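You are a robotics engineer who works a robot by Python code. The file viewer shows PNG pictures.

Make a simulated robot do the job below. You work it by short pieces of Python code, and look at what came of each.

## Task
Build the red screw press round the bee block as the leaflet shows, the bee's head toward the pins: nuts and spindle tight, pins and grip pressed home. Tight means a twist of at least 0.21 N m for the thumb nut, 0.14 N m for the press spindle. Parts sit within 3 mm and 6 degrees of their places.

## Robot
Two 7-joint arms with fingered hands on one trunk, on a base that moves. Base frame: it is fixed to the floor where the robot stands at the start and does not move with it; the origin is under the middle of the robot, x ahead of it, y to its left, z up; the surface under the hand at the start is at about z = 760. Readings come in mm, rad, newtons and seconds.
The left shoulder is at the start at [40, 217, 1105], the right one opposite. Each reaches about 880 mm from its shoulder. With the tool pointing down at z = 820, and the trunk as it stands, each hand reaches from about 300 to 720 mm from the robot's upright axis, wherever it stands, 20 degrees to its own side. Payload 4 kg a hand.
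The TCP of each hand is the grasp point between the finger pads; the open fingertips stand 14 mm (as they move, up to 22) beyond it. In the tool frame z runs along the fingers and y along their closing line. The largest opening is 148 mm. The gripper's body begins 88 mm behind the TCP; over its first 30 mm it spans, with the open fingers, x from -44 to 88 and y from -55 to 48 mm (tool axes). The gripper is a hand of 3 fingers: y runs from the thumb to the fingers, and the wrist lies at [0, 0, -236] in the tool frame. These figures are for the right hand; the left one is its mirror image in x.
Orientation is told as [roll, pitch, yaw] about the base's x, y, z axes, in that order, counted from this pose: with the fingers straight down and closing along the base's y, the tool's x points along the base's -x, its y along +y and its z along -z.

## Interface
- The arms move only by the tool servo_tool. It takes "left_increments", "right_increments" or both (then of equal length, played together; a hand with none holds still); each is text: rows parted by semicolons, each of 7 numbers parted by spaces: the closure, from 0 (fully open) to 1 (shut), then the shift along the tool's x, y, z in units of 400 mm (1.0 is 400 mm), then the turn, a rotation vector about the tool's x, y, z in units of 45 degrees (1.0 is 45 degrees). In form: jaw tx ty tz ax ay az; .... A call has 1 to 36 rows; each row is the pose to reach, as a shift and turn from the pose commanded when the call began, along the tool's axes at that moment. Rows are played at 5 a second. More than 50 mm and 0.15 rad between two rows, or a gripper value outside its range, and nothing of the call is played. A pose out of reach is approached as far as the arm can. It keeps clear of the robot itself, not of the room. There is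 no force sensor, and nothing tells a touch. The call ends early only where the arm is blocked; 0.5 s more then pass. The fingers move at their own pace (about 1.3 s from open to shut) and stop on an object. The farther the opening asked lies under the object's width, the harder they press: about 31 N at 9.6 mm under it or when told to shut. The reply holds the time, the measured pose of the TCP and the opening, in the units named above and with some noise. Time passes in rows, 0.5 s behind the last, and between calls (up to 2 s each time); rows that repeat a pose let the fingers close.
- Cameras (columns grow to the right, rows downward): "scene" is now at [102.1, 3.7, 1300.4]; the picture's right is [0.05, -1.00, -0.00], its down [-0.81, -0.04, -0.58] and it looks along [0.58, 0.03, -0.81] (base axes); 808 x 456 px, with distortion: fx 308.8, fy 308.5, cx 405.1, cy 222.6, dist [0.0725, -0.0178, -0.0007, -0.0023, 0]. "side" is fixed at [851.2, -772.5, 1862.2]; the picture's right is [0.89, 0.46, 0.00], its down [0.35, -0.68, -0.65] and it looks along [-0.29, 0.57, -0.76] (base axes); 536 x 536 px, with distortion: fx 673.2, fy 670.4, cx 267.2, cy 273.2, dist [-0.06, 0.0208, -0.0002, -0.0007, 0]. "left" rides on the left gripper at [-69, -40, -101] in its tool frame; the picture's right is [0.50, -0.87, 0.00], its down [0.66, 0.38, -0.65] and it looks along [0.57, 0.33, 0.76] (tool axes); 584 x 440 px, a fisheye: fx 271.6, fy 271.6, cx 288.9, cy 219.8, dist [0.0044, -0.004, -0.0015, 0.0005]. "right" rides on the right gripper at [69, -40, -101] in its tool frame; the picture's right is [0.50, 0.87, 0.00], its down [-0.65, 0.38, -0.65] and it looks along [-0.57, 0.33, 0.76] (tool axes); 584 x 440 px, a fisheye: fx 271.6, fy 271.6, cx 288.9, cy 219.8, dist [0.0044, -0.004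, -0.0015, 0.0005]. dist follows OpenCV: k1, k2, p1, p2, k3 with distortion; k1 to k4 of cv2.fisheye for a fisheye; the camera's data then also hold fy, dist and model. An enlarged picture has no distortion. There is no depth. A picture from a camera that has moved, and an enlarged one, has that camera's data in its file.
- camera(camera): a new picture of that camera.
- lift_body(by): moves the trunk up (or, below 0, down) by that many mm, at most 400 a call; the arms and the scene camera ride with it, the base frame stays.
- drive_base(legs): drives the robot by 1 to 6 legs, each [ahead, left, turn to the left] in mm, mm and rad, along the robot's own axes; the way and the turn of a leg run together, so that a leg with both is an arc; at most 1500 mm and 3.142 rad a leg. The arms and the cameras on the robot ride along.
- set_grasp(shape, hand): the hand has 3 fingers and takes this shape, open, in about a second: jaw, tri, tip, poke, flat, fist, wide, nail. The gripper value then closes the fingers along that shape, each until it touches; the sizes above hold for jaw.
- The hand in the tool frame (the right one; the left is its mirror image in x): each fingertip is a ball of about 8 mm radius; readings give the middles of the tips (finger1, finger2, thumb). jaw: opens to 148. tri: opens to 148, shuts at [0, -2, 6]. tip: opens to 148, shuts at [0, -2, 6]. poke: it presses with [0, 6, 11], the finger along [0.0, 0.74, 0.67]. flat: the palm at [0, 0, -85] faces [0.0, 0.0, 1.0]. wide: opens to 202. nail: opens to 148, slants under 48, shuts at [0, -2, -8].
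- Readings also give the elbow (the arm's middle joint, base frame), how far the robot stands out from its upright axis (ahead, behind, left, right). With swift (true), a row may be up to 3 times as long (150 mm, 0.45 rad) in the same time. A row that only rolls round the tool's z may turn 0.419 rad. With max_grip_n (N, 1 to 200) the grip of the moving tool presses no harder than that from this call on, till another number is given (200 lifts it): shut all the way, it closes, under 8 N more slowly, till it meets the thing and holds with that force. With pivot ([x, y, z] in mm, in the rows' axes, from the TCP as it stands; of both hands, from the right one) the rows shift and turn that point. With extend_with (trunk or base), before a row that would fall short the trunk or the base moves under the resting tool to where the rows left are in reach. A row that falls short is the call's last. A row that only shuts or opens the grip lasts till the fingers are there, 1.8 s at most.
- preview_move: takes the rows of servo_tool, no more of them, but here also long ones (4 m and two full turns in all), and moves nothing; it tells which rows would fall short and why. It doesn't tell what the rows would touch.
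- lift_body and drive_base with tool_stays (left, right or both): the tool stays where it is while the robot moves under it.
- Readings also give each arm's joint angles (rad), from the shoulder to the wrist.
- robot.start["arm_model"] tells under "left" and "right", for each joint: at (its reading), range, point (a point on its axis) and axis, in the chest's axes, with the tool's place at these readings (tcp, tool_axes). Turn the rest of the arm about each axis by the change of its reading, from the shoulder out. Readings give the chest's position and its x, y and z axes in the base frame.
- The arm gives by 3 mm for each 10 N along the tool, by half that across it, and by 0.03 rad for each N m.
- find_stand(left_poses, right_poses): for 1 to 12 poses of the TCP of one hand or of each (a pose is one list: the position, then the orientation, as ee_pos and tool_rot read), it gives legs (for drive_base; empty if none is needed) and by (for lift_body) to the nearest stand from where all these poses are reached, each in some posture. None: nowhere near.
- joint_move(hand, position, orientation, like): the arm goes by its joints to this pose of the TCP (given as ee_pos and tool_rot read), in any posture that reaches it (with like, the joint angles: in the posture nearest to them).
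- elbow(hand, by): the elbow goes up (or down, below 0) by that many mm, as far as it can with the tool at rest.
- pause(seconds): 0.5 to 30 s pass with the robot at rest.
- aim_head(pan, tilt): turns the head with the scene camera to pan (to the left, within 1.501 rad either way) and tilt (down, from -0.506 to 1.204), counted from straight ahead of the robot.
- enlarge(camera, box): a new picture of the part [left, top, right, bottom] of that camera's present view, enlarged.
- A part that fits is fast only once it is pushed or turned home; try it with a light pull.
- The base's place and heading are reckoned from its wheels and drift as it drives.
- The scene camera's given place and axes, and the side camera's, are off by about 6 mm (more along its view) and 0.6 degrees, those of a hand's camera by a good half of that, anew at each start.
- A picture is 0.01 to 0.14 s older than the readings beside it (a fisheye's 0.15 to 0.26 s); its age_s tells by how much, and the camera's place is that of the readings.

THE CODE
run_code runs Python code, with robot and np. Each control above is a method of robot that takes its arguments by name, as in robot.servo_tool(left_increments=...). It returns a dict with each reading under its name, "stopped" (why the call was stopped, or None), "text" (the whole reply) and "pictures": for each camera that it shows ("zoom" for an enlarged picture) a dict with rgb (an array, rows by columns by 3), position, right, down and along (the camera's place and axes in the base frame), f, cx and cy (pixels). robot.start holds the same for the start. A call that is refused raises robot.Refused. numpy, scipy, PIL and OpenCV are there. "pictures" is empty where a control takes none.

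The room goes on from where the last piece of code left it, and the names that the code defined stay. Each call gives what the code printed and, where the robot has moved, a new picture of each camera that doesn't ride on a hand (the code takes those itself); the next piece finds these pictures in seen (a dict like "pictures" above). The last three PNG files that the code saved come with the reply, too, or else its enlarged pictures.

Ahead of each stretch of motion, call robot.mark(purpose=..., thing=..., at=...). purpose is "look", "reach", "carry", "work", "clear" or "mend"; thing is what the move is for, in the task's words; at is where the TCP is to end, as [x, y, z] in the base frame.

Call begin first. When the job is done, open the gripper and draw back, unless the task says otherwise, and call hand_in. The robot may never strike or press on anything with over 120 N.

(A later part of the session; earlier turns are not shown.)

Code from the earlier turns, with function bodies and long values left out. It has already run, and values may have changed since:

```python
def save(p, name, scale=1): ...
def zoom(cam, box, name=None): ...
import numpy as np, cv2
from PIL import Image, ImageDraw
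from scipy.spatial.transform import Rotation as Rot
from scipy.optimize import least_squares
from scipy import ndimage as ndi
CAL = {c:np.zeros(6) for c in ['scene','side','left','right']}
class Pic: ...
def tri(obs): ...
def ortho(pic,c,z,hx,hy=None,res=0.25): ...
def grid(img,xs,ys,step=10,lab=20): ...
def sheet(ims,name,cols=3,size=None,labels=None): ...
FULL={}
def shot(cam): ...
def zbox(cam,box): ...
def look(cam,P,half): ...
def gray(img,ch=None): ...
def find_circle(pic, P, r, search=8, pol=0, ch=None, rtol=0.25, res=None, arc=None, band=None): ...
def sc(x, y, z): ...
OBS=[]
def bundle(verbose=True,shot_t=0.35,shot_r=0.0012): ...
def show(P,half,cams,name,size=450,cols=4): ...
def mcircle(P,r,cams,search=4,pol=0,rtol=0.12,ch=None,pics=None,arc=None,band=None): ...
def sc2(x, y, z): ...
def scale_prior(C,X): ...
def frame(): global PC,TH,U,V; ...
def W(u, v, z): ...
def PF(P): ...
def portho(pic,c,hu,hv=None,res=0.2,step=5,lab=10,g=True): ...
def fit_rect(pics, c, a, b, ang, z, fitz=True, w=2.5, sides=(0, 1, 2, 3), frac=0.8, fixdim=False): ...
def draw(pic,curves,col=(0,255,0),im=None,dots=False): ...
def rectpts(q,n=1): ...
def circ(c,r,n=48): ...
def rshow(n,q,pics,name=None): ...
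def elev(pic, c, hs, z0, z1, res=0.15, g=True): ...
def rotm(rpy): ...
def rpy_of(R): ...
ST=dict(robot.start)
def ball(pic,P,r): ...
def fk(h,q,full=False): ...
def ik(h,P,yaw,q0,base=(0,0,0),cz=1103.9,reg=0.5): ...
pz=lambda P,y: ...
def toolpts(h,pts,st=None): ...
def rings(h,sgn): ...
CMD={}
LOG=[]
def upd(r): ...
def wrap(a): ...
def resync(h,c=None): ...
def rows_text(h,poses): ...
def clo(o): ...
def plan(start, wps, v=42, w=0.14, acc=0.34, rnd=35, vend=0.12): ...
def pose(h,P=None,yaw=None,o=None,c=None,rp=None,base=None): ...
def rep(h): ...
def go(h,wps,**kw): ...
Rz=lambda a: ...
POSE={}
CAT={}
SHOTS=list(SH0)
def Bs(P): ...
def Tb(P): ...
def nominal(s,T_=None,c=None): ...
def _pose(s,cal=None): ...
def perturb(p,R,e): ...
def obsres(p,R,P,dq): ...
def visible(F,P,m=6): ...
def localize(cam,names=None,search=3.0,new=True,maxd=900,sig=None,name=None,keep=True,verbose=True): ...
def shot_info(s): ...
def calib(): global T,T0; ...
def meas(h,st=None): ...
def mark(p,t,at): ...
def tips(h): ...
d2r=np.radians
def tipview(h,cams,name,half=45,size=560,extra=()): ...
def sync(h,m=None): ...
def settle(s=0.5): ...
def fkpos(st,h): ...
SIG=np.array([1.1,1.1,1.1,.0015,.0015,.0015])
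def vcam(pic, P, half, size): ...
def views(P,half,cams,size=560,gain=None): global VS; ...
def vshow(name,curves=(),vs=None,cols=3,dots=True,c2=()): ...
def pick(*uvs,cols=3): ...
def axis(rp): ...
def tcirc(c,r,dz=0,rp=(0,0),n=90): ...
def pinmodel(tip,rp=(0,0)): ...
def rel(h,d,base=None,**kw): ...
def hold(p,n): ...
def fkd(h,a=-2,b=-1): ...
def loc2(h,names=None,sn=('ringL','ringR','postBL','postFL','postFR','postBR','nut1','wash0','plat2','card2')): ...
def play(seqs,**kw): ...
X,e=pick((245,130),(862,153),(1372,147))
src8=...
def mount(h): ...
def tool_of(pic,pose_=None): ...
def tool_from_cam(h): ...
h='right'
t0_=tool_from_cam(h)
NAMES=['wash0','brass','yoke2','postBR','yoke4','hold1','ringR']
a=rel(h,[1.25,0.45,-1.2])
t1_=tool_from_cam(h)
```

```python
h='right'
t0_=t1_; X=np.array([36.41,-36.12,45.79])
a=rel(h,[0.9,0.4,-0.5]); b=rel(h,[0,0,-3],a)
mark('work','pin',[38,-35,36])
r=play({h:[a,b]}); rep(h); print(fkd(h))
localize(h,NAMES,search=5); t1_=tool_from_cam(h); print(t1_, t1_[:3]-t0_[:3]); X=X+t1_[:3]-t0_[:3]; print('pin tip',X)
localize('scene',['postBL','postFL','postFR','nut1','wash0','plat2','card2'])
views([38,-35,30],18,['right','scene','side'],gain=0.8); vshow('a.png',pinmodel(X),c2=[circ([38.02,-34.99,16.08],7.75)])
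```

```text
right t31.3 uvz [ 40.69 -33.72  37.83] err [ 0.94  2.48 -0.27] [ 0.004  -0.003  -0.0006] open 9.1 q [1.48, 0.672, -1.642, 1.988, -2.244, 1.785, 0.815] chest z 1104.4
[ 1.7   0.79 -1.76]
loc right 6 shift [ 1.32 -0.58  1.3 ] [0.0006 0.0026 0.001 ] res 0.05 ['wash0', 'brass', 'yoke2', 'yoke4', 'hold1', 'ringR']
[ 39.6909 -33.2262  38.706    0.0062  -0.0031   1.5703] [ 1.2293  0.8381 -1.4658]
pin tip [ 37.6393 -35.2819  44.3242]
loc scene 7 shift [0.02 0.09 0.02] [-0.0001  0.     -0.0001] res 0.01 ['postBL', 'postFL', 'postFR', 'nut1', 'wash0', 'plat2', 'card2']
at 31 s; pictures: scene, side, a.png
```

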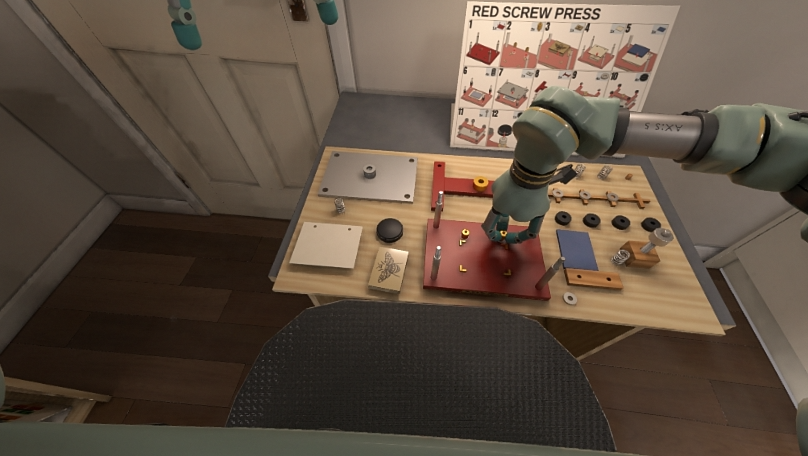

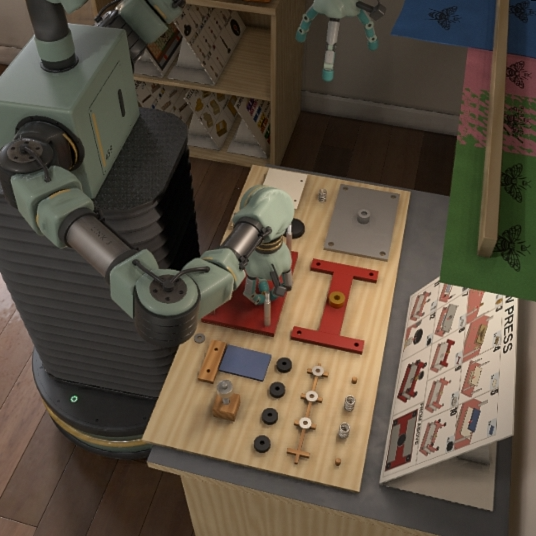

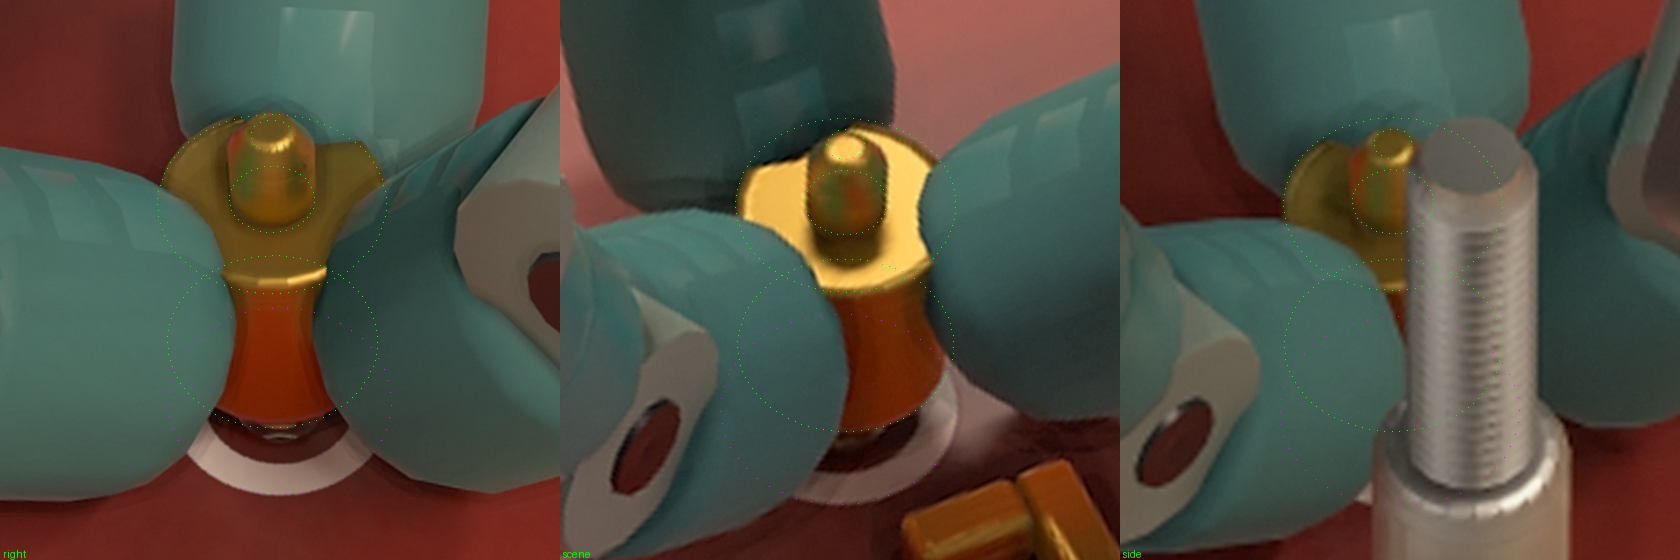

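```python
h='right'
t0_=t1_
b=rel(h,[0.2,0.15,-14.3])
mark('work','pin',[38,-35,31])
r=play({h:plan(CMD[h],[b],v=3,acc=0.6,vend=0.6)+[b]},max_grip_n=30); rep(h); print(fkd(h), ST['right_fingertips'])
localize(h,NAMES[:-1],search=5); t1_=tool_from_cam(h); print(t1_, t1_[:3]-t0_[:3]); print('pin tip',X+t1_[:3]-t0_[:3])
localize('scene',['postBL','postFL','postFR','nut1','wash0','plat2','card2'])
XR=np.array([38.02,-34.99,37])
views([38,-35,27],16,['right','scene','side'],gain=0.8); vshow('a.png',pinmodel(XR))
```

```text
right t33.3 uvz [ 40.76 -33.43  28.83] err [0.81 2.62 5.03] [ 0.002  -0.001  -0.0026] open 9.9 q [1.461, 0.667, -1.648, 1.977, -2.26, 1.773, 0.82] chest z 1104.8
[-1.18 -0.47 -8.7 ] [[12.0, 8.1, 5.2], [-9.1, 5.0, 4.6], [0.0, -8.4, 5.4]]
loc right 6 shift [ 0.36 -0.61  0.09] [0.0018 0.0003 0.0016] res 0.02 ['wash0', 'brass', 'yoke2', 'postBR', 'yoke4', 'hold1']
[ 40.1577 -32.7262  29.4661   0.0021  -0.0023   1.568 ] [ 0.4668  0.5    -9.2399]
pin tip [ 38.1061 -34.7819  35.0842]
loc scene 7 shift [-0.03 -0.04  0.08] [-0.0001  0.0001 -0.0001] res 0.02 ['postBL', 'postFL', 'postFR', 'nut1', 'wash0', 'plat2', 'card2']
at 33 s; pictures: scene, side, a.png
```

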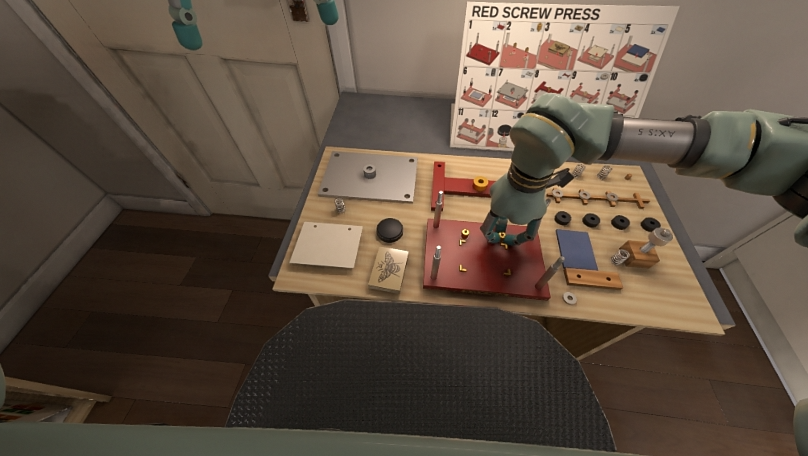

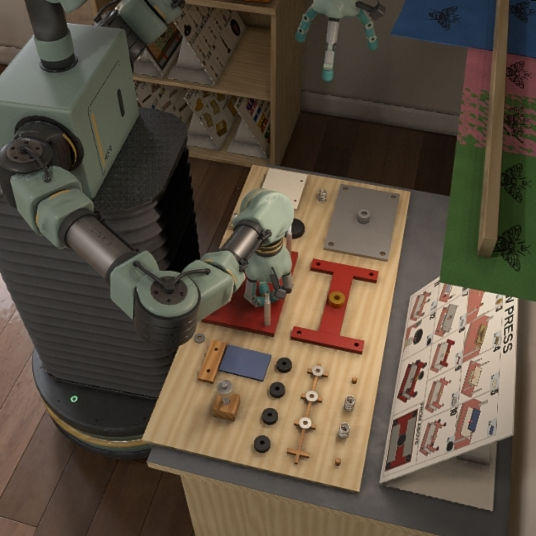

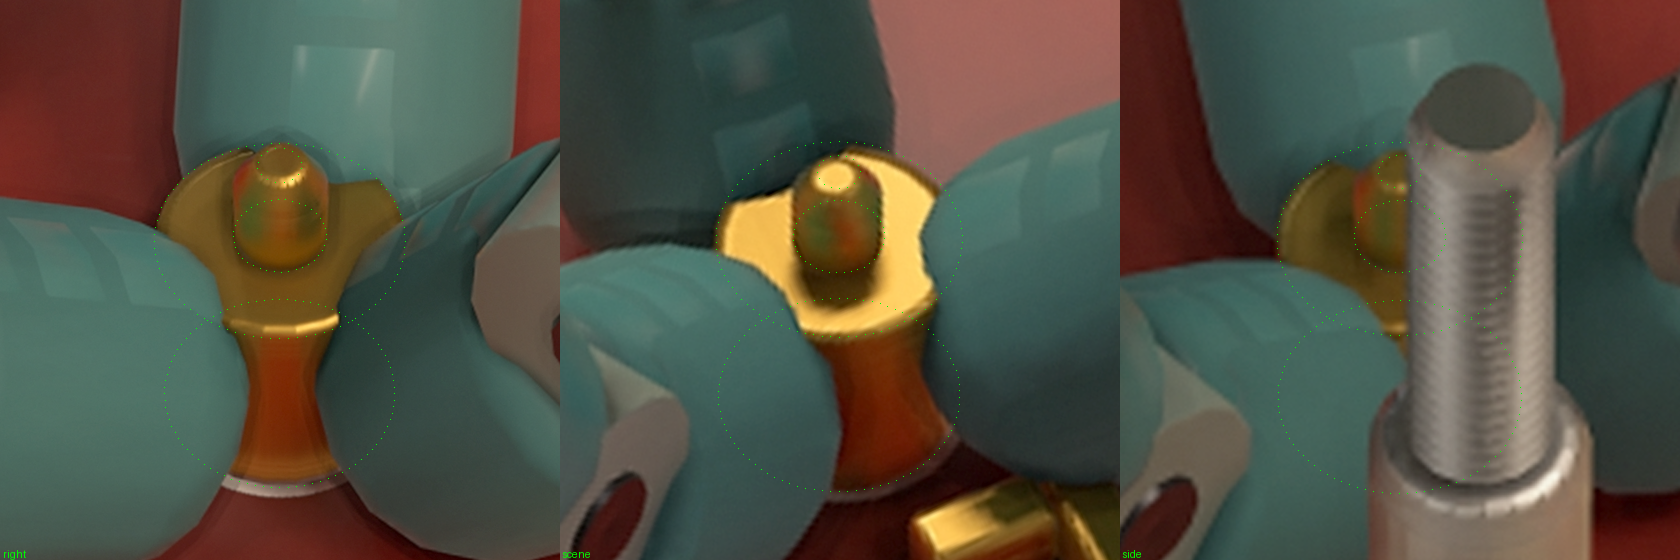

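```python
h='right'
mark('work','pin',[38,-35,31])
r=play({h:[rel(h,[0,0,4.5]),rel(h,[0,0,8]),rel(h,[0,0,10.4]),rel(h,[0,0,10.4])]}); rep(h); print(fkd(h), ST['right_fingertips'])
localize(h,NAMES[:-1],search=5); print(tool_from_cam(h),CMD[h])
localize('scene',['postBL','postFL','postFR','nut1','wash0','plat2','card2'])
views([38,-35,27],16,['right','scene','side'],gain=0.8); vshow('a.png',pinmodel(XR))
views([38,35,27],16,['scene','side'],gain=0.8); vshow('b.png',pinmodel([38.02,35.01,37]))
```

```text
right t34.7 uvz [ 41.4  -32.86  31.33] err [ 1.45  3.19 -2.87] [ 0.006  -0.003  -0.0006] open 9.6 q [1.466, 0.672, -1.648, 1.984, -2.253, 1.775, 0.819] chest z 1104.1
[0.53 0.32 0.56] [[10.5, 7.1, 5.4], [-10.3, 5.1, 5.1], [0.0, -8.4, 5.4]]
loc right 5 shift [ 0.25 -1.05  1.23] [-0.0003  0.0011  0.0009] res 0.02 ['wash0', 'brass', 'yoke2', 'yoke4', 'hold1']
[ 40.0632 -33.1577  30.8671   0.0073  -0.0031   1.5708] [ 39.95   -36.05    34.2      0.       0.       1.5697   1.    ]
loc scene 7 shift [ 0.   -0.04  0.13] [-0.0001  0.     -0.0001] res 0.02 ['postBL', 'postFL', 'postFR', 'nut1', 'wash0', 'plat2', 'card2']
at 35 s; pictures: scene, side, a.png, b.png
```

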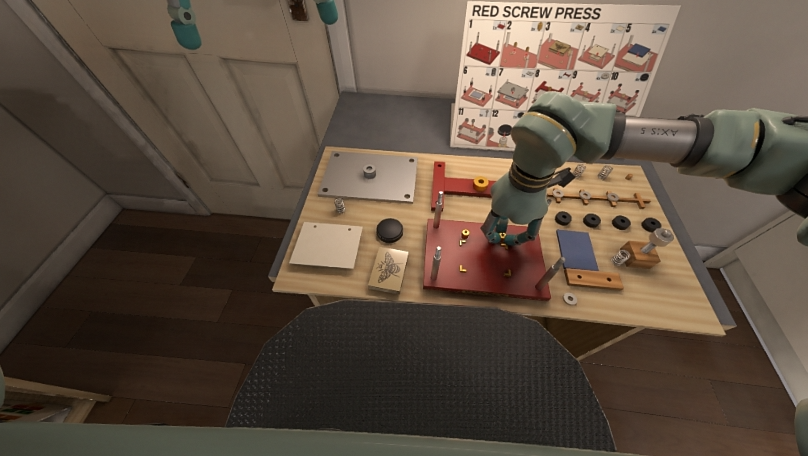

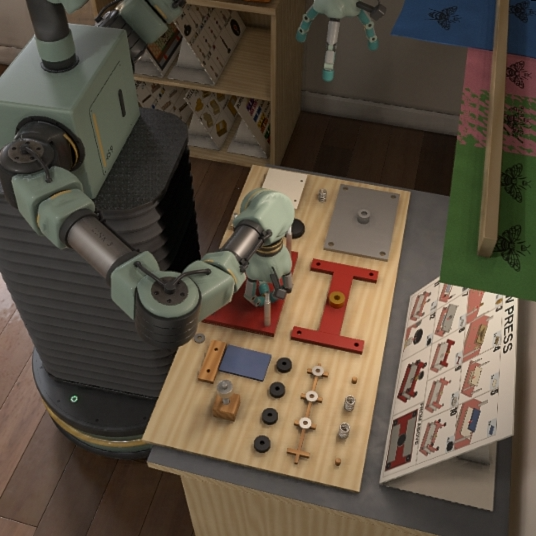

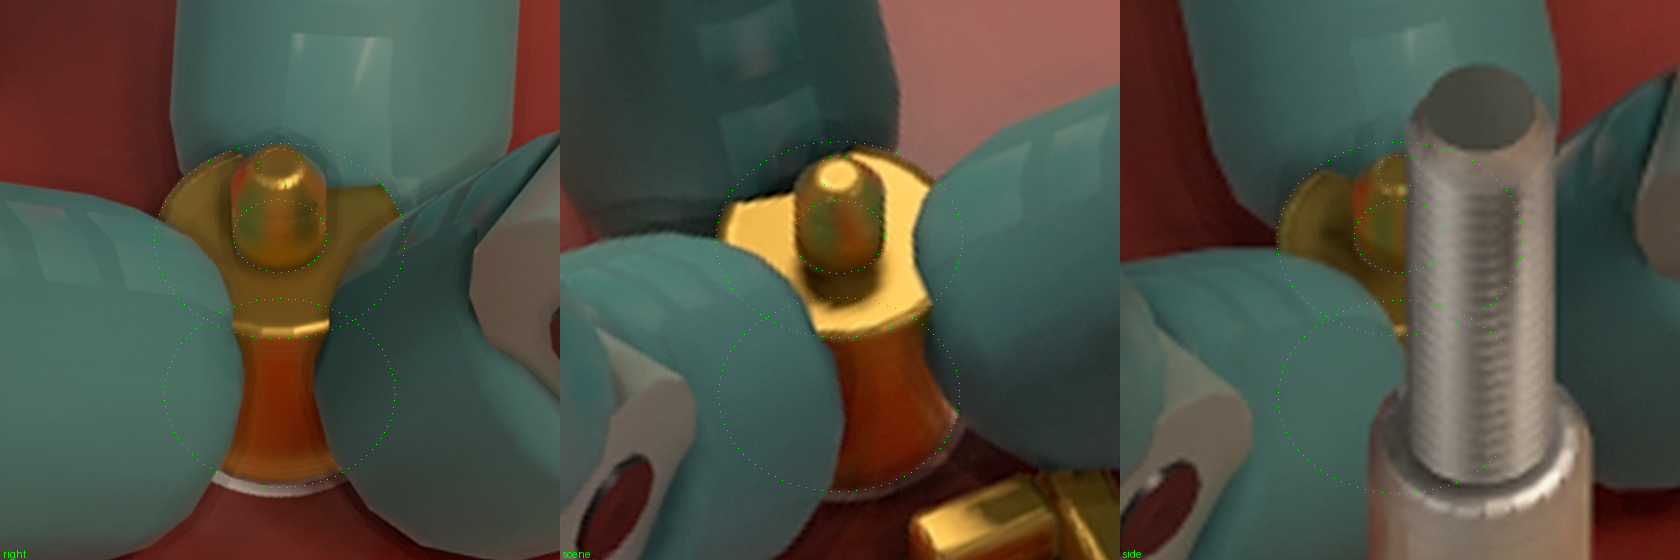

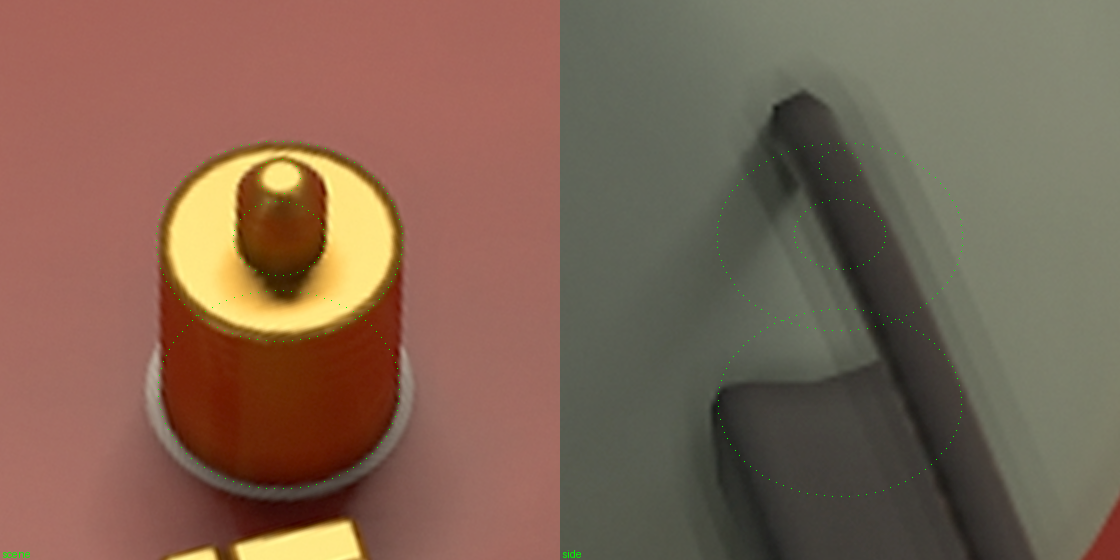

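```python
CAT.pop('ringR')
h='right'
mark('clear','pin',[44.5,-185.7,150])
a=rel(h,[0,0,-2],o=29)
play({h:[rel(h,[0,0,-2]),a]})
CMD[h][:3]+= [0.3,2.5,-1.5]
sr=plan(CMD[h],[pose(h,[40,-34,152]),pose(h,[44.5,-185.7,152],d2r(77.4),o=84)],rnd=30)
hl='left'; sync(hl,tool_of(SHOTS[[i for i,s in enumerate(SHOTS) if s['pic'].cam=='left'][-1]]['pic']))
sl=plan(CMD[hl],[pose(hl,[-51.5,176,175],d2r(29),o=86),pose(hl,[-51.5,173.8,48],d2r(29),o=86)],rnd=60)
mark('reach','bee block',[-51.5,173.8,16])
r=play({'right':sr,'left':sl}); rep('left'); rep('right')
localize('left',maxd=380,search=7,sig=SIG*3,name='b.png'); print(tool_from_cam('left'))
localize('right',maxd=300,search=5); print(tool_from_cam('right'))
calib(); print(tool_from_cam('left'),tool_from_cam('right'))
save({'rgb':FULL['left'].rgb},'a.png',2)
```

```text
left t40.2 uvz [-50.39 172.56  48.03] err [ 1.11 -1.24  0.03] [ 0.004   0.002  -0.0021] open 84.8 q [1.497, 0.389, -1.665, 2.173, -2.272, 1.826, 0.101] chest z 1106.3
right t40.2 uvz [  47.1  -185.79  152.53] err [ 2.6  -0.09  0.53] [0.     0.002  0.0042] open 83.8 q [1.756, 1.035, -1.632, 1.969, -2.105, 1.988, 0.541] chest z 1106.3
loc left 2 shift [-0.68 -0.87 -1.72] [-0.0007  0.0002 -0.0009] res 0.00 ['card1', 'card2']
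[-52.2896 171.3579  46.0442   0.003    0.0017   0.5016]
loc right 8 shift [-0.89 -1.44  0.13] [-0.0006 -0.0007 -0.0003] res 0.01 
[  45.6387 -185.5812  152.1078    0.0026    0.0008    1.3563]
scene [-7.3404  2.5863  0.4195  0.0055  0.0018 -0.0027] sd [0.8622 1.2232 1.4972 0.0004 0.0011 0.0015]
left [-1.6608  2.1808  5.9834 -0.0008  0.0002 -0.0046] sd [0.9234 1.3763 1.5929 0.0011 0.0015 0.0017]
right [-2.562  -0.4611 -4.4272  0.0017  0.0016  0.0044] sd [0.6456 1.2193 1.4208 0.0004 0.0012 0.0014]
T [421.7995  -9.3899 770.4195   0.2306] sd [0.6269 0.6186 1.7644 0.0018] change [-0.4953  0.0482 -0.2533  0.0007] chi 0.45 37
[-51.5929 171.4729  46.2932   0.003    0.0017   0.5008] [  45.9982 -185.1147  151.748     0.0018    0.0013    1.3549]
at 40 s; pictures: scene, side, b.png, a.png
```

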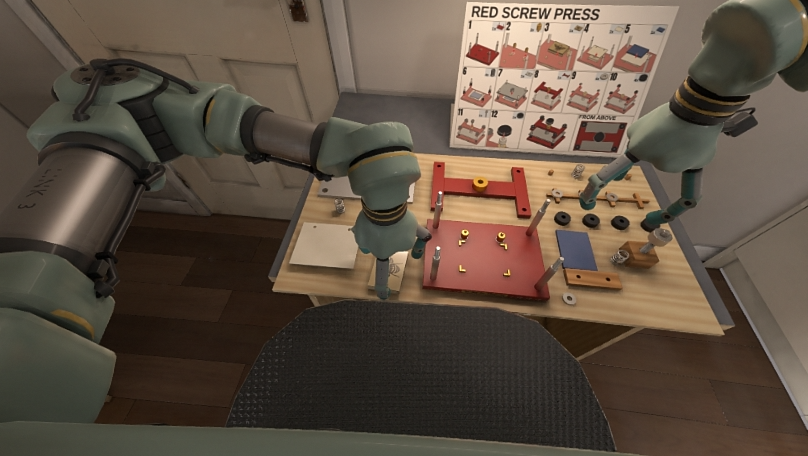

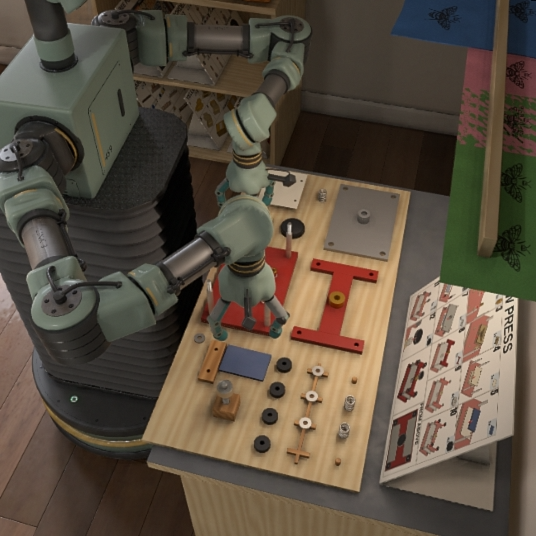

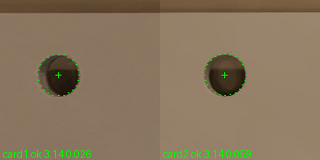

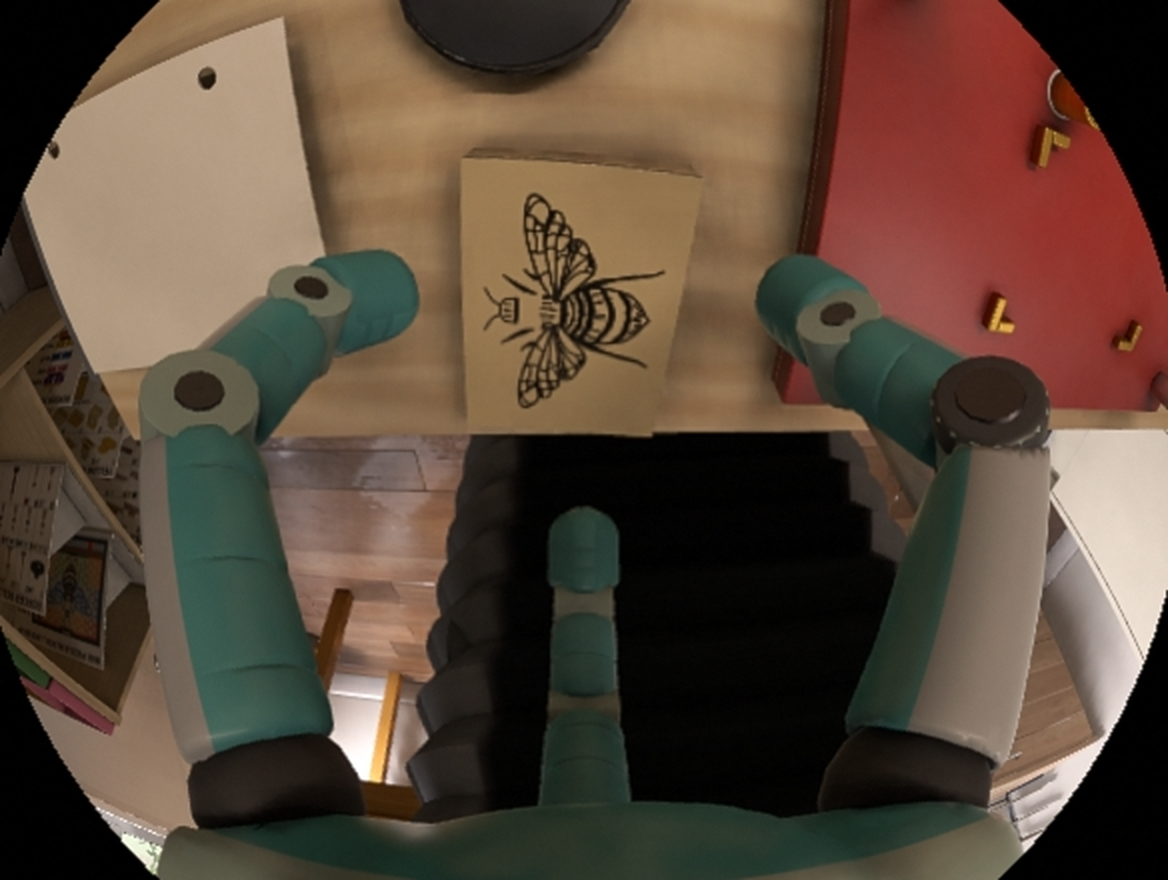

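```python
RECT={'block':np.array([-44.99,175.03,d2r(-5.99),81.9,57.9,15]),'pad':np.array([36.52,-181.17,d2r(-1.64),87.7,59.6,5.5]),'card':np.array([-4.93,300.02,0,95.1,120.1,15]),'holder':np.array([-24.95,-195,0,30,90.05,10])}
side0=[o[1] for o in OBS if o[1].cam=='side'][0]
localize('scene',['postBL','postFL','postFR','nut1','wash0','brass','hold1','hold2','yoke2'])
pics=[look('scene',[0,0,16],135),look('left',[0,80,16],70),look('right',[0,-60,16],100)]
q,e=fit_rect([pics[0],pics[2]],[0,0],150,220,0,16,w=4); print('base',q,e); RECT['base']=q
ims=[draw(p,[rectpts(q)]) for p in pics]
pics=[look('side',[195,250,8],130)]
q,e=fit_rect(pics,[195,250],140,210,0,8,w=4,fitz=False); print('platen',q,e); RECT['platen']=q; ims+=[draw(p,[rectpts(q)]) for p in pics]
pics=[look(k,[30,-285,30],45) for k in ['scene','side']]
q,e=fit_rect(pics,[30,-285],40,40,0,30,w=2); print('sholder',q,e); RECT['sholder']=q; ims+=[draw(p,[rectpts(q)]) for p in pics]
sheet(ims,'a.png',3,500)
```

```text
loc scene 9 shift [ 0.04 -0.04 -0.07] [-0.     -0.     -0.0001] res 0.02 
base [  0.2828  -0.3317  -0.0004 149.6244 219.3383  16.2197] 0.09185479346260007
platen [194.8692 250.1391 -25.1327 142.0824 212.0531   8.    ] 0.0743890746928399
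sholder [  29.8102 -284.5376    0.0004   39.5963   40.006    30.398 ] 0.08299110648633487
at 40 s; pictures: a.png
```

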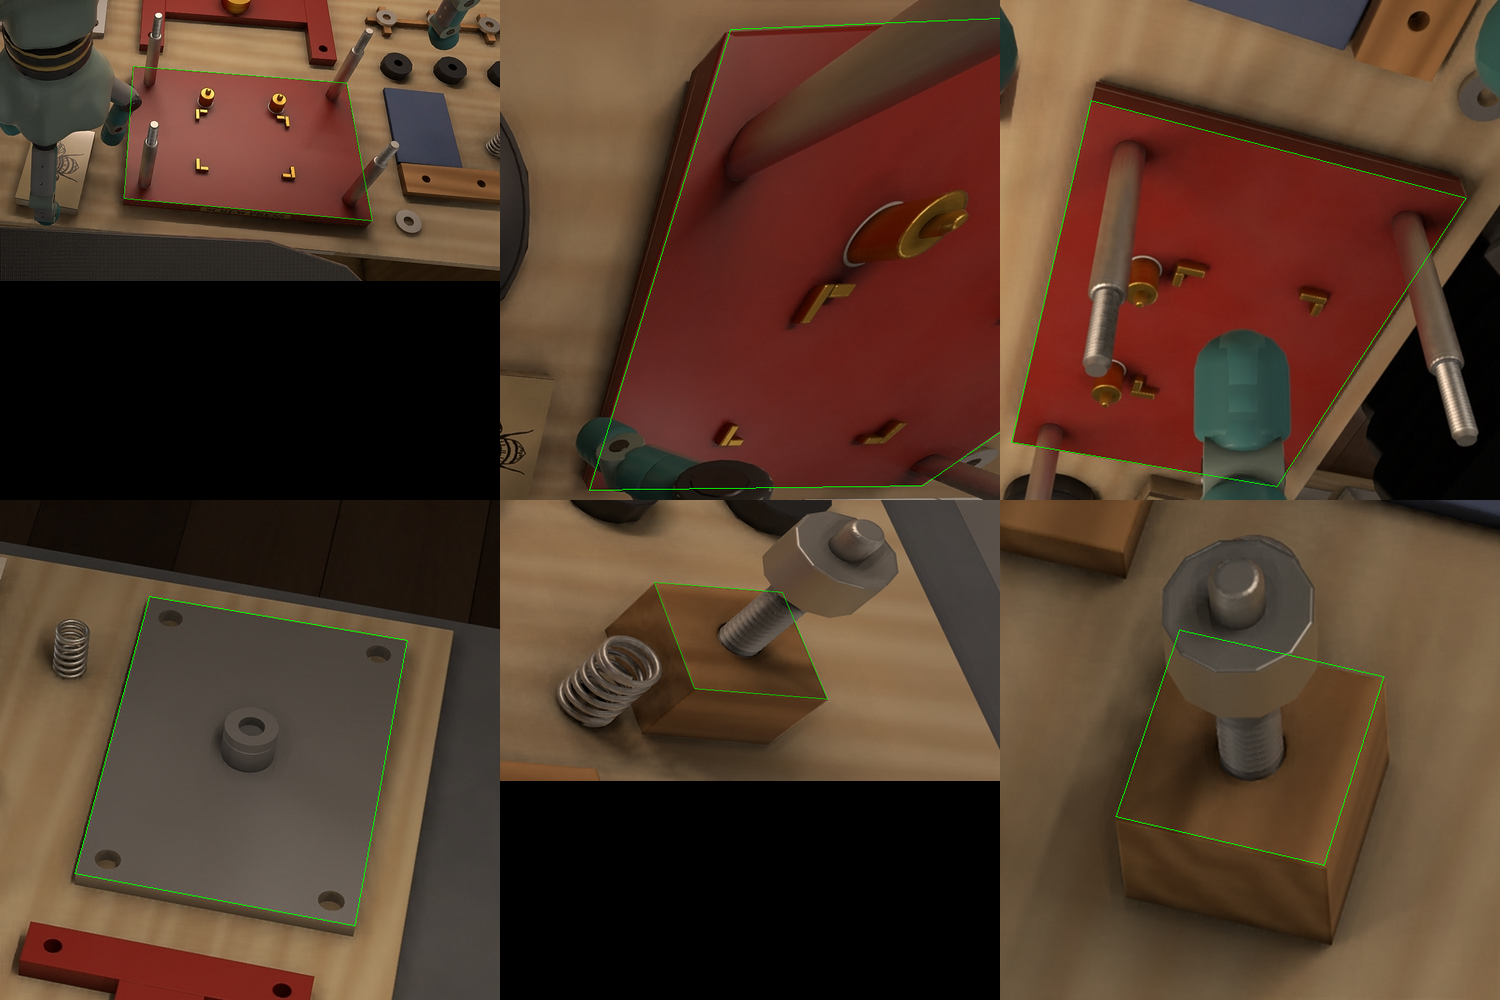

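```python
RECT['base']=np.array([0,0,0,149.7,219.7,15.85]); RECT['platen']=np.array([195,250,0,142,212,8.]); RECT['sholder']=np.array([30,-285,0,40,40,30.])
src9=r'''
def seg_samples(names,step=4):
    out=[]
    for n in names:
        c=rectpts(RECT[n])
        for k in range(4):
            a,b=c[k],c[k+1]; L=np.linalg.norm(b-a); t=(b-a)/L
            for s in np.arange(3,L-2.9,step): out.append((a+t*s,t,n+str(k)))
    return np.array([o[0] for o in out]),np.array([o[1] for o in out]),np.array([o[2] for o in out])
def edge_search(F,pose_,P,Tn,w,g):
    uv=F.proj(P,pose_); t=F.proj(P+Tn*0.5,pose_)-uv; t/=np.linalg.norm(t,axis=1)[:,None]; n=np.stack([-t[:,1],t[:,0]],1)
    s=np.arange(-w-1,w+1.01,0.1); prof=0
    for off in (-1.5,0,1.5):
        Q=uv[:,None]+s[None,:,None]*n[:,None]+off*t[:,None]
        prof=prof+np.stack([ndi.map_coordinates(g[...,i],[Q[...,1],Q[...,0]],order=1,mode='nearest') for i in range(3)],-1)/3
    d=np.linalg.norm(ndi.gaussian_filter1d(prof,5,axis=1,order=1),axis=2)*10
    pk=(d[:,1:-1]>=d[:,2:])&(d[:,1:-1]>=d[:,:-2])&(np.abs(s[1:-1])<=w); sc=np.where(pk,d[:,1:-1]*np.exp(-0.5*(s[1:-1]/(0.8*w))**2),0)
    j=sc.argmax(1); ok=sc.max(1)>2.5
    teal=((prof[...,1]>prof[...,0]*1.25)&(prof[...,1]>prof[...,2]*0.95)).any(1)
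    return uv+n*s[1:-1][j][:,None],ok&~teal
def refine(cam,rects=None,maxd=260,ws=(4,2.5,1.5),name=None,sig=None,verbose=True):
    F=FULL[cam]; p0,R0=nominal(F); cur=F.pose(); sg=SIG*2 if sig is None else sig
    P,Tn,lab=seg_samples(rects or list(RECT)); q=(P-cur[0])@cur[1]; dist=np.linalg.norm(q,axis=1); uv=F.proj(P,cur); H,W_=F.rgb.shape[:2]
    m=(dist<maxd)&(q[:,2]/dist>0.48)&(uv[:,0]>8)&(uv[:,0]<W_-8)&(uv[:,1]>8)&(uv[:,1]<H-8)&((cur[0][2]-P[:,2])/dist>0.35); P,Tn,lab=P[m],Tn[m],lab[m]
    g=ndi.gaussian_filter(F.rgb.astype(np.float32),(0.5,0.5,0)); C=CIRC.get(F.key,[])
    e=np.concatenate([cur[0]-p0,Rot.from_matrix(cur[1]@R0.T).as_rotvec()])
    for w in ws:
        uvm,ok=edge_search(F,cur,P,Tn,w,g); dq=F.dirq(uvm[ok]); Pk,Tk=P[ok],Tn[ok]
        def er(x):
            p,R=perturb(p0,R0,x*sg); n=np.cross(dq@R.T,Tk); n/=np.linalg.norm(n,axis=1)[:,None]; return np.sum((Pk-p)*n,1)
        def f(x):
            r=er(x); fs=0.1*w; r=np.sign(r)*fs*np.sqrt(np.log1p((r/fs)**2))/0.5; o=[r,x]
            if C: o.append(obsres(*perturb(p0,R0,x*sg),np.array([c[1] for c in C]),np.array([c[2] for c in C])).ravel()/0.07)
            return np.concatenate(o)
        o=least_squares(f,e/sg); e=o.x*sg; cur=perturb(p0,R0,e); r=er(o.x)
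    POSE[F.key]=cur; good=np.abs(r)<0.35; Cv=np.linalg.inv(o.jac.T@o.jac)*np.outer(sg,sg)
    if verbose: print('edges',cam,good.sum(),'of',len(P),'circles',len(C),'shift',e[:3].round(2),e[3:].round(4),'sd',np.sqrt(np.diag(Cv))[:3].round(2),{str(l):round(float(np.median(r[good&(lab[ok]==l)])),2) for l in set(lab[ok][good]) if (good&(lab[ok]==l)).sum()>4})
    if cam!='scene' and np.sqrt(np.diag(Cv))[:3].max()<0.7:
        SHOTS[:]=[s for s in SHOTS if s['pic'].key!=F.key]; SHOTS.append(dict(pic=F,obs=C,ep=1,best=cur,A=np.linalg.cholesky(np.linalg.inv(Cv+np.diag(SIG**2))).T))
    if name:
        im=Image.fromarray(F.rgb).resize((W_*2,H*2),Image.LANCZOS); d=ImageDraw.Draw(im)
        for u_,gd in zip(F.proj(Pk,cur),good): d.ellipse([2*u_[0]-1,2*u_[1]-1,2*u_[0]+2,2*u_[1]+2],fill=(0,255,0) if gd else (255,0,255))
        im.save(name)
    return cur
def hloc(h,names=None,rects=None,name=None,maxd=260,search=5,new=True):
    localize(h,names,search=search,maxd=maxd+40,verbose=False,keep=False,new=new); refine(h,rects,maxd,name=name)
    m=tool_from_cam(h); print(h,'tool',m.round(3),'tool-cmd',(m-CMD[h][:6]).round(3)); TOOL[h]=m; LOG[-1]['tool_'+h]=m; return m
'''
CIRC={}; TOOL={}
s6=open('tk6.py').read()
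i=s6.index('def localize'); j=s6.index('def shot_info'); locsrc=s6[i:j].replace("    POSE[F.key]=perturb(p0,R0,e)\n","    POSE[F.key]=perturb(p0,R0,e); CIRC[F.key]=obs\n")
exec(locsrc); open('tk9.py','w').write(locsrc+src9); exec(src9)
hloc('left',name='a.png'); calib(); print(tool_from_cam('left'))
```

```text
edges left 134 of 207 circles 2 shift [-0.61 -0.93 -1.28] [-0.0014  0.0005 -0.0011] sd [0.31 0.17 0.14] {'block1': -0.22, 'block2': -0.14, 'block0': 0.2, 'card1': -0.02, 'card0': 0.01, 'card3': -0.02, 'base3': -0.09, 'base2': 0.07, 'block3': 0.13}
left tool [-51.653 171.125  46.766   0.003   0.002   0.501] tool-cmd [-0.744 -2.55  -1.488  0.003  0.002 -0.005]
scene [-7.3243  2.5414  0.2753  0.0055  0.0017 -0.0029] sd [0.8572 1.2154 1.4853 0.0004 0.0011 0.0015]
left [-1.3818  2.2189  6.374  -0.001   0.0004 -0.0042] sd [0.8217 1.3242 1.529  0.001  0.0014 0.0016]
right [-2.6155 -0.326  -4.5034  0.0017  0.0017  0.0042] sd [0.6383 1.2114 1.4103 0.0004 0.0012 0.0014]
T [421.7728  -9.3263 770.567    0.2309] sd [0.6214 0.6122 1.752  0.0018] change [-0.0267  0.0637  0.1475  0.0003] chi 0.45 39
[-51.3484 171.4292  47.0259   0.0029   0.002    0.5008]
at 40 s; pictures: a.png
```

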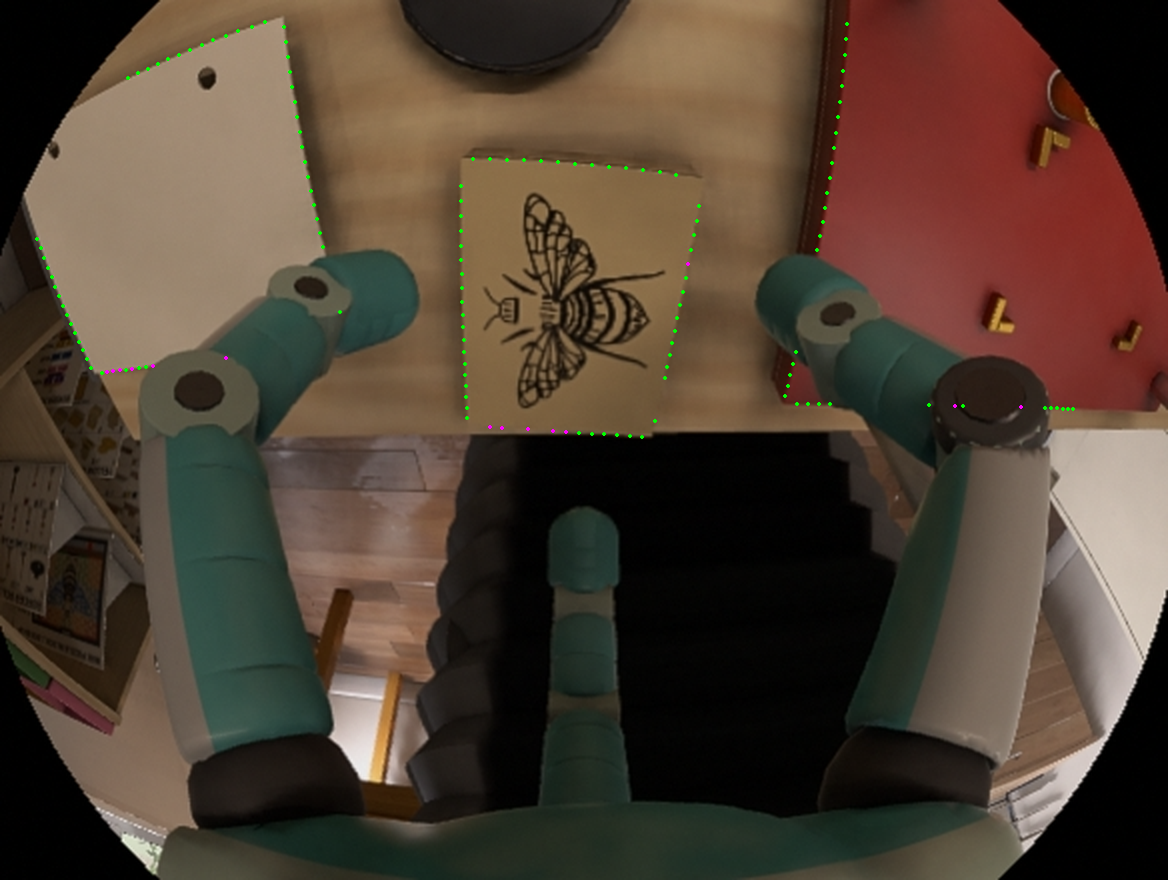

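```python
h='left'; sync(h,tool_from_cam(h))
b=pose(h,[-51.5,173.8,16.5],d2r(29.2),o=80)
mark('reach','bee block',b)
go(h,[pose(h,[-51.5,173.8,34],base=b),b],v=20)
hloc(h); print(ST['left_fingertips'])
localize('scene',['postFR','postBR','nut1','wash0','brass','hold1','yoke2'])
tipview(h,['left','scene','side'],'a.png',70,extra=[rectpts(RECT['block'])])
```

```text
left t41.5 uvz [-51.35 174.3   17.23] err [0.15 0.5  0.73] [0.006  0.     0.0005] open 79.7 q [1.442, 0.396, -1.71, 2.161, -2.334, 1.789, 0.119] chest z 1106.3
edges left 146 of 193 circles 1 shift [0.08 0.21 0.51] [-0.0004  0.0005 -0.0002] sd [0.25 0.22 0.12] {'block1': -0.05, 'block2': 0.01, 'block0': 0.06, 'card1': 0.1, 'card3': 0.2, 'base3': -0.19, 'base2': -0.03, 'card2': -0.12, 'block3': 0.11}
left tool [-52.17  175.686  19.066   0.005   0.003   0.508] tool-cmd [-0.67   1.886  2.566  0.005  0.003 -0.002]
[[-41.4, 23.6, 6.4], [40.1, 23.7, 6.6], [0.1, -47.8, 6.3]]
loc scene 7 shift [ 0.04 -0.06 -0.04] [ 0.0001  0.     -0.0001] res 0.02 ['postFR', 'postBR', 'nut1', 'wash0', 'brass', 'hold1', 'yoke2']
at 41 s; pictures: scene, side, a.png
```

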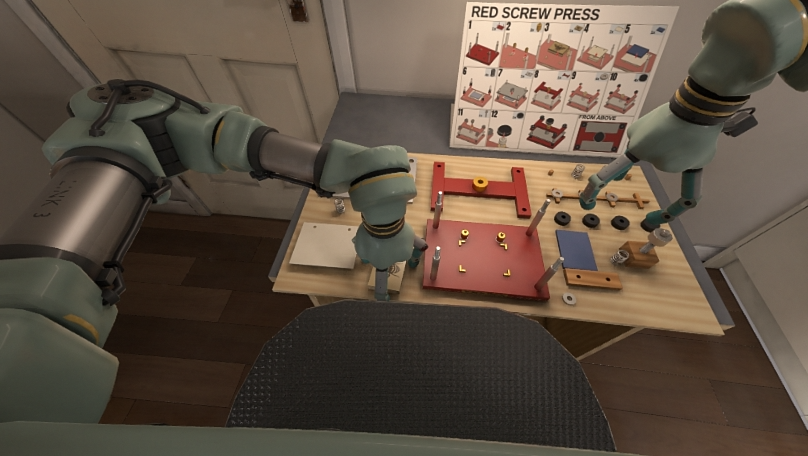

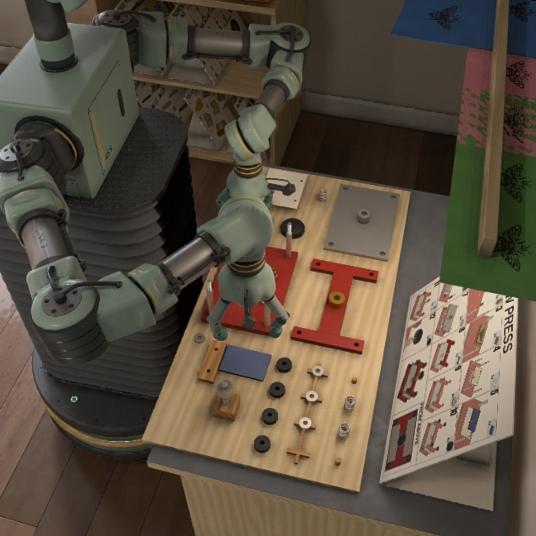

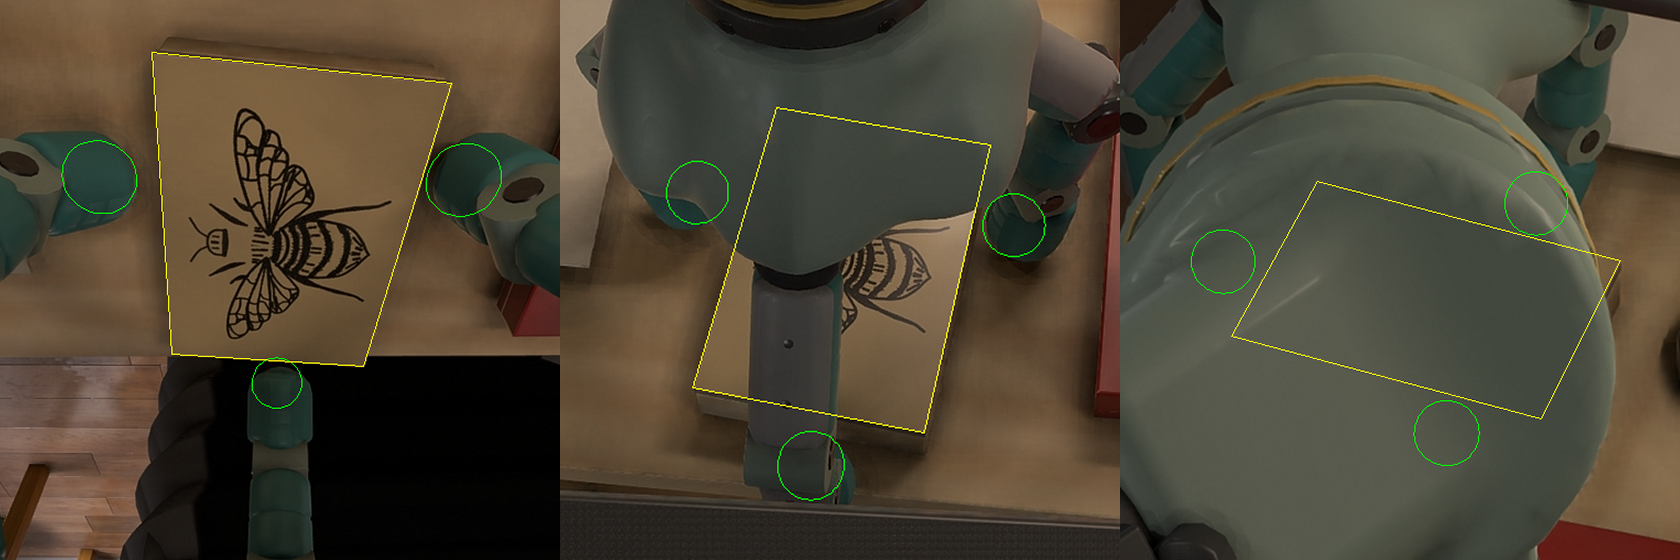

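```python
h='left'
a=rel(h,[0.7,-1.3,-2.6]); b=pose(h,c=1,base=a)
r=play({h:[a,a,b]},max_grip_n=7); rep(h); print(ST['left_fingertips'])
blk=RECT.pop('block')
hloc(h)
localize('scene',['postFR','postBR','nut1','wash0','brass','hold1','yoke2'])
pics=[look(h,[-45,175,15],55)]
q,e=fit_rect(pics,blk[:2],81.9,57.9,blk[2],15,w=3,fitz=False,fixdim=True); print(q,np.degrees(q[2]),e)
tipview(h,['left','scene'],'a.png',70,extra=[rectpts(q)])
```

```text
left t43.2 uvz [-50.2  173.52  16.73] err [0.6  1.02 2.83] [0.004  0.     0.0005] open 64.3 q [1.44, 0.391, -1.712, 2.154, -2.335, 1.787, 0.119] chest z 1106.2
[[-35.1, 20.7, 5.6], [33.6, 19.2, 5.4], [0.6, -40.0, 5.9]]
edges left 89 of 127 circles 1 shift [-0.68  0.43  0.53] [0.0001 0.0014 0.0009] sd [0.33 0.25 0.11] {'card3': 0.09, 'card1': 0.05, 'base3': -0.05, 'base2': 0.01, 'card2': -0.23}
left tool [-51.993 174.066  16.388   0.005   0.004   0.509] tool-cmd [-1.193  1.566  2.488  0.005  0.004 -0.001]
loc scene 7 shift [ 0.01 -0.02  0.04] [-0.      0.     -0.0001] res 0.02 ['postFR', 'postBR', 'nut1', 'wash0', 'brass', 'hold1', 'yoke2']
[-44.4859 174.9942  -0.0902  81.9001  57.9     15.0001] -5.165844397786258 0.042016865277334406
at 43 s; pictures: scene, side, a.png
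```

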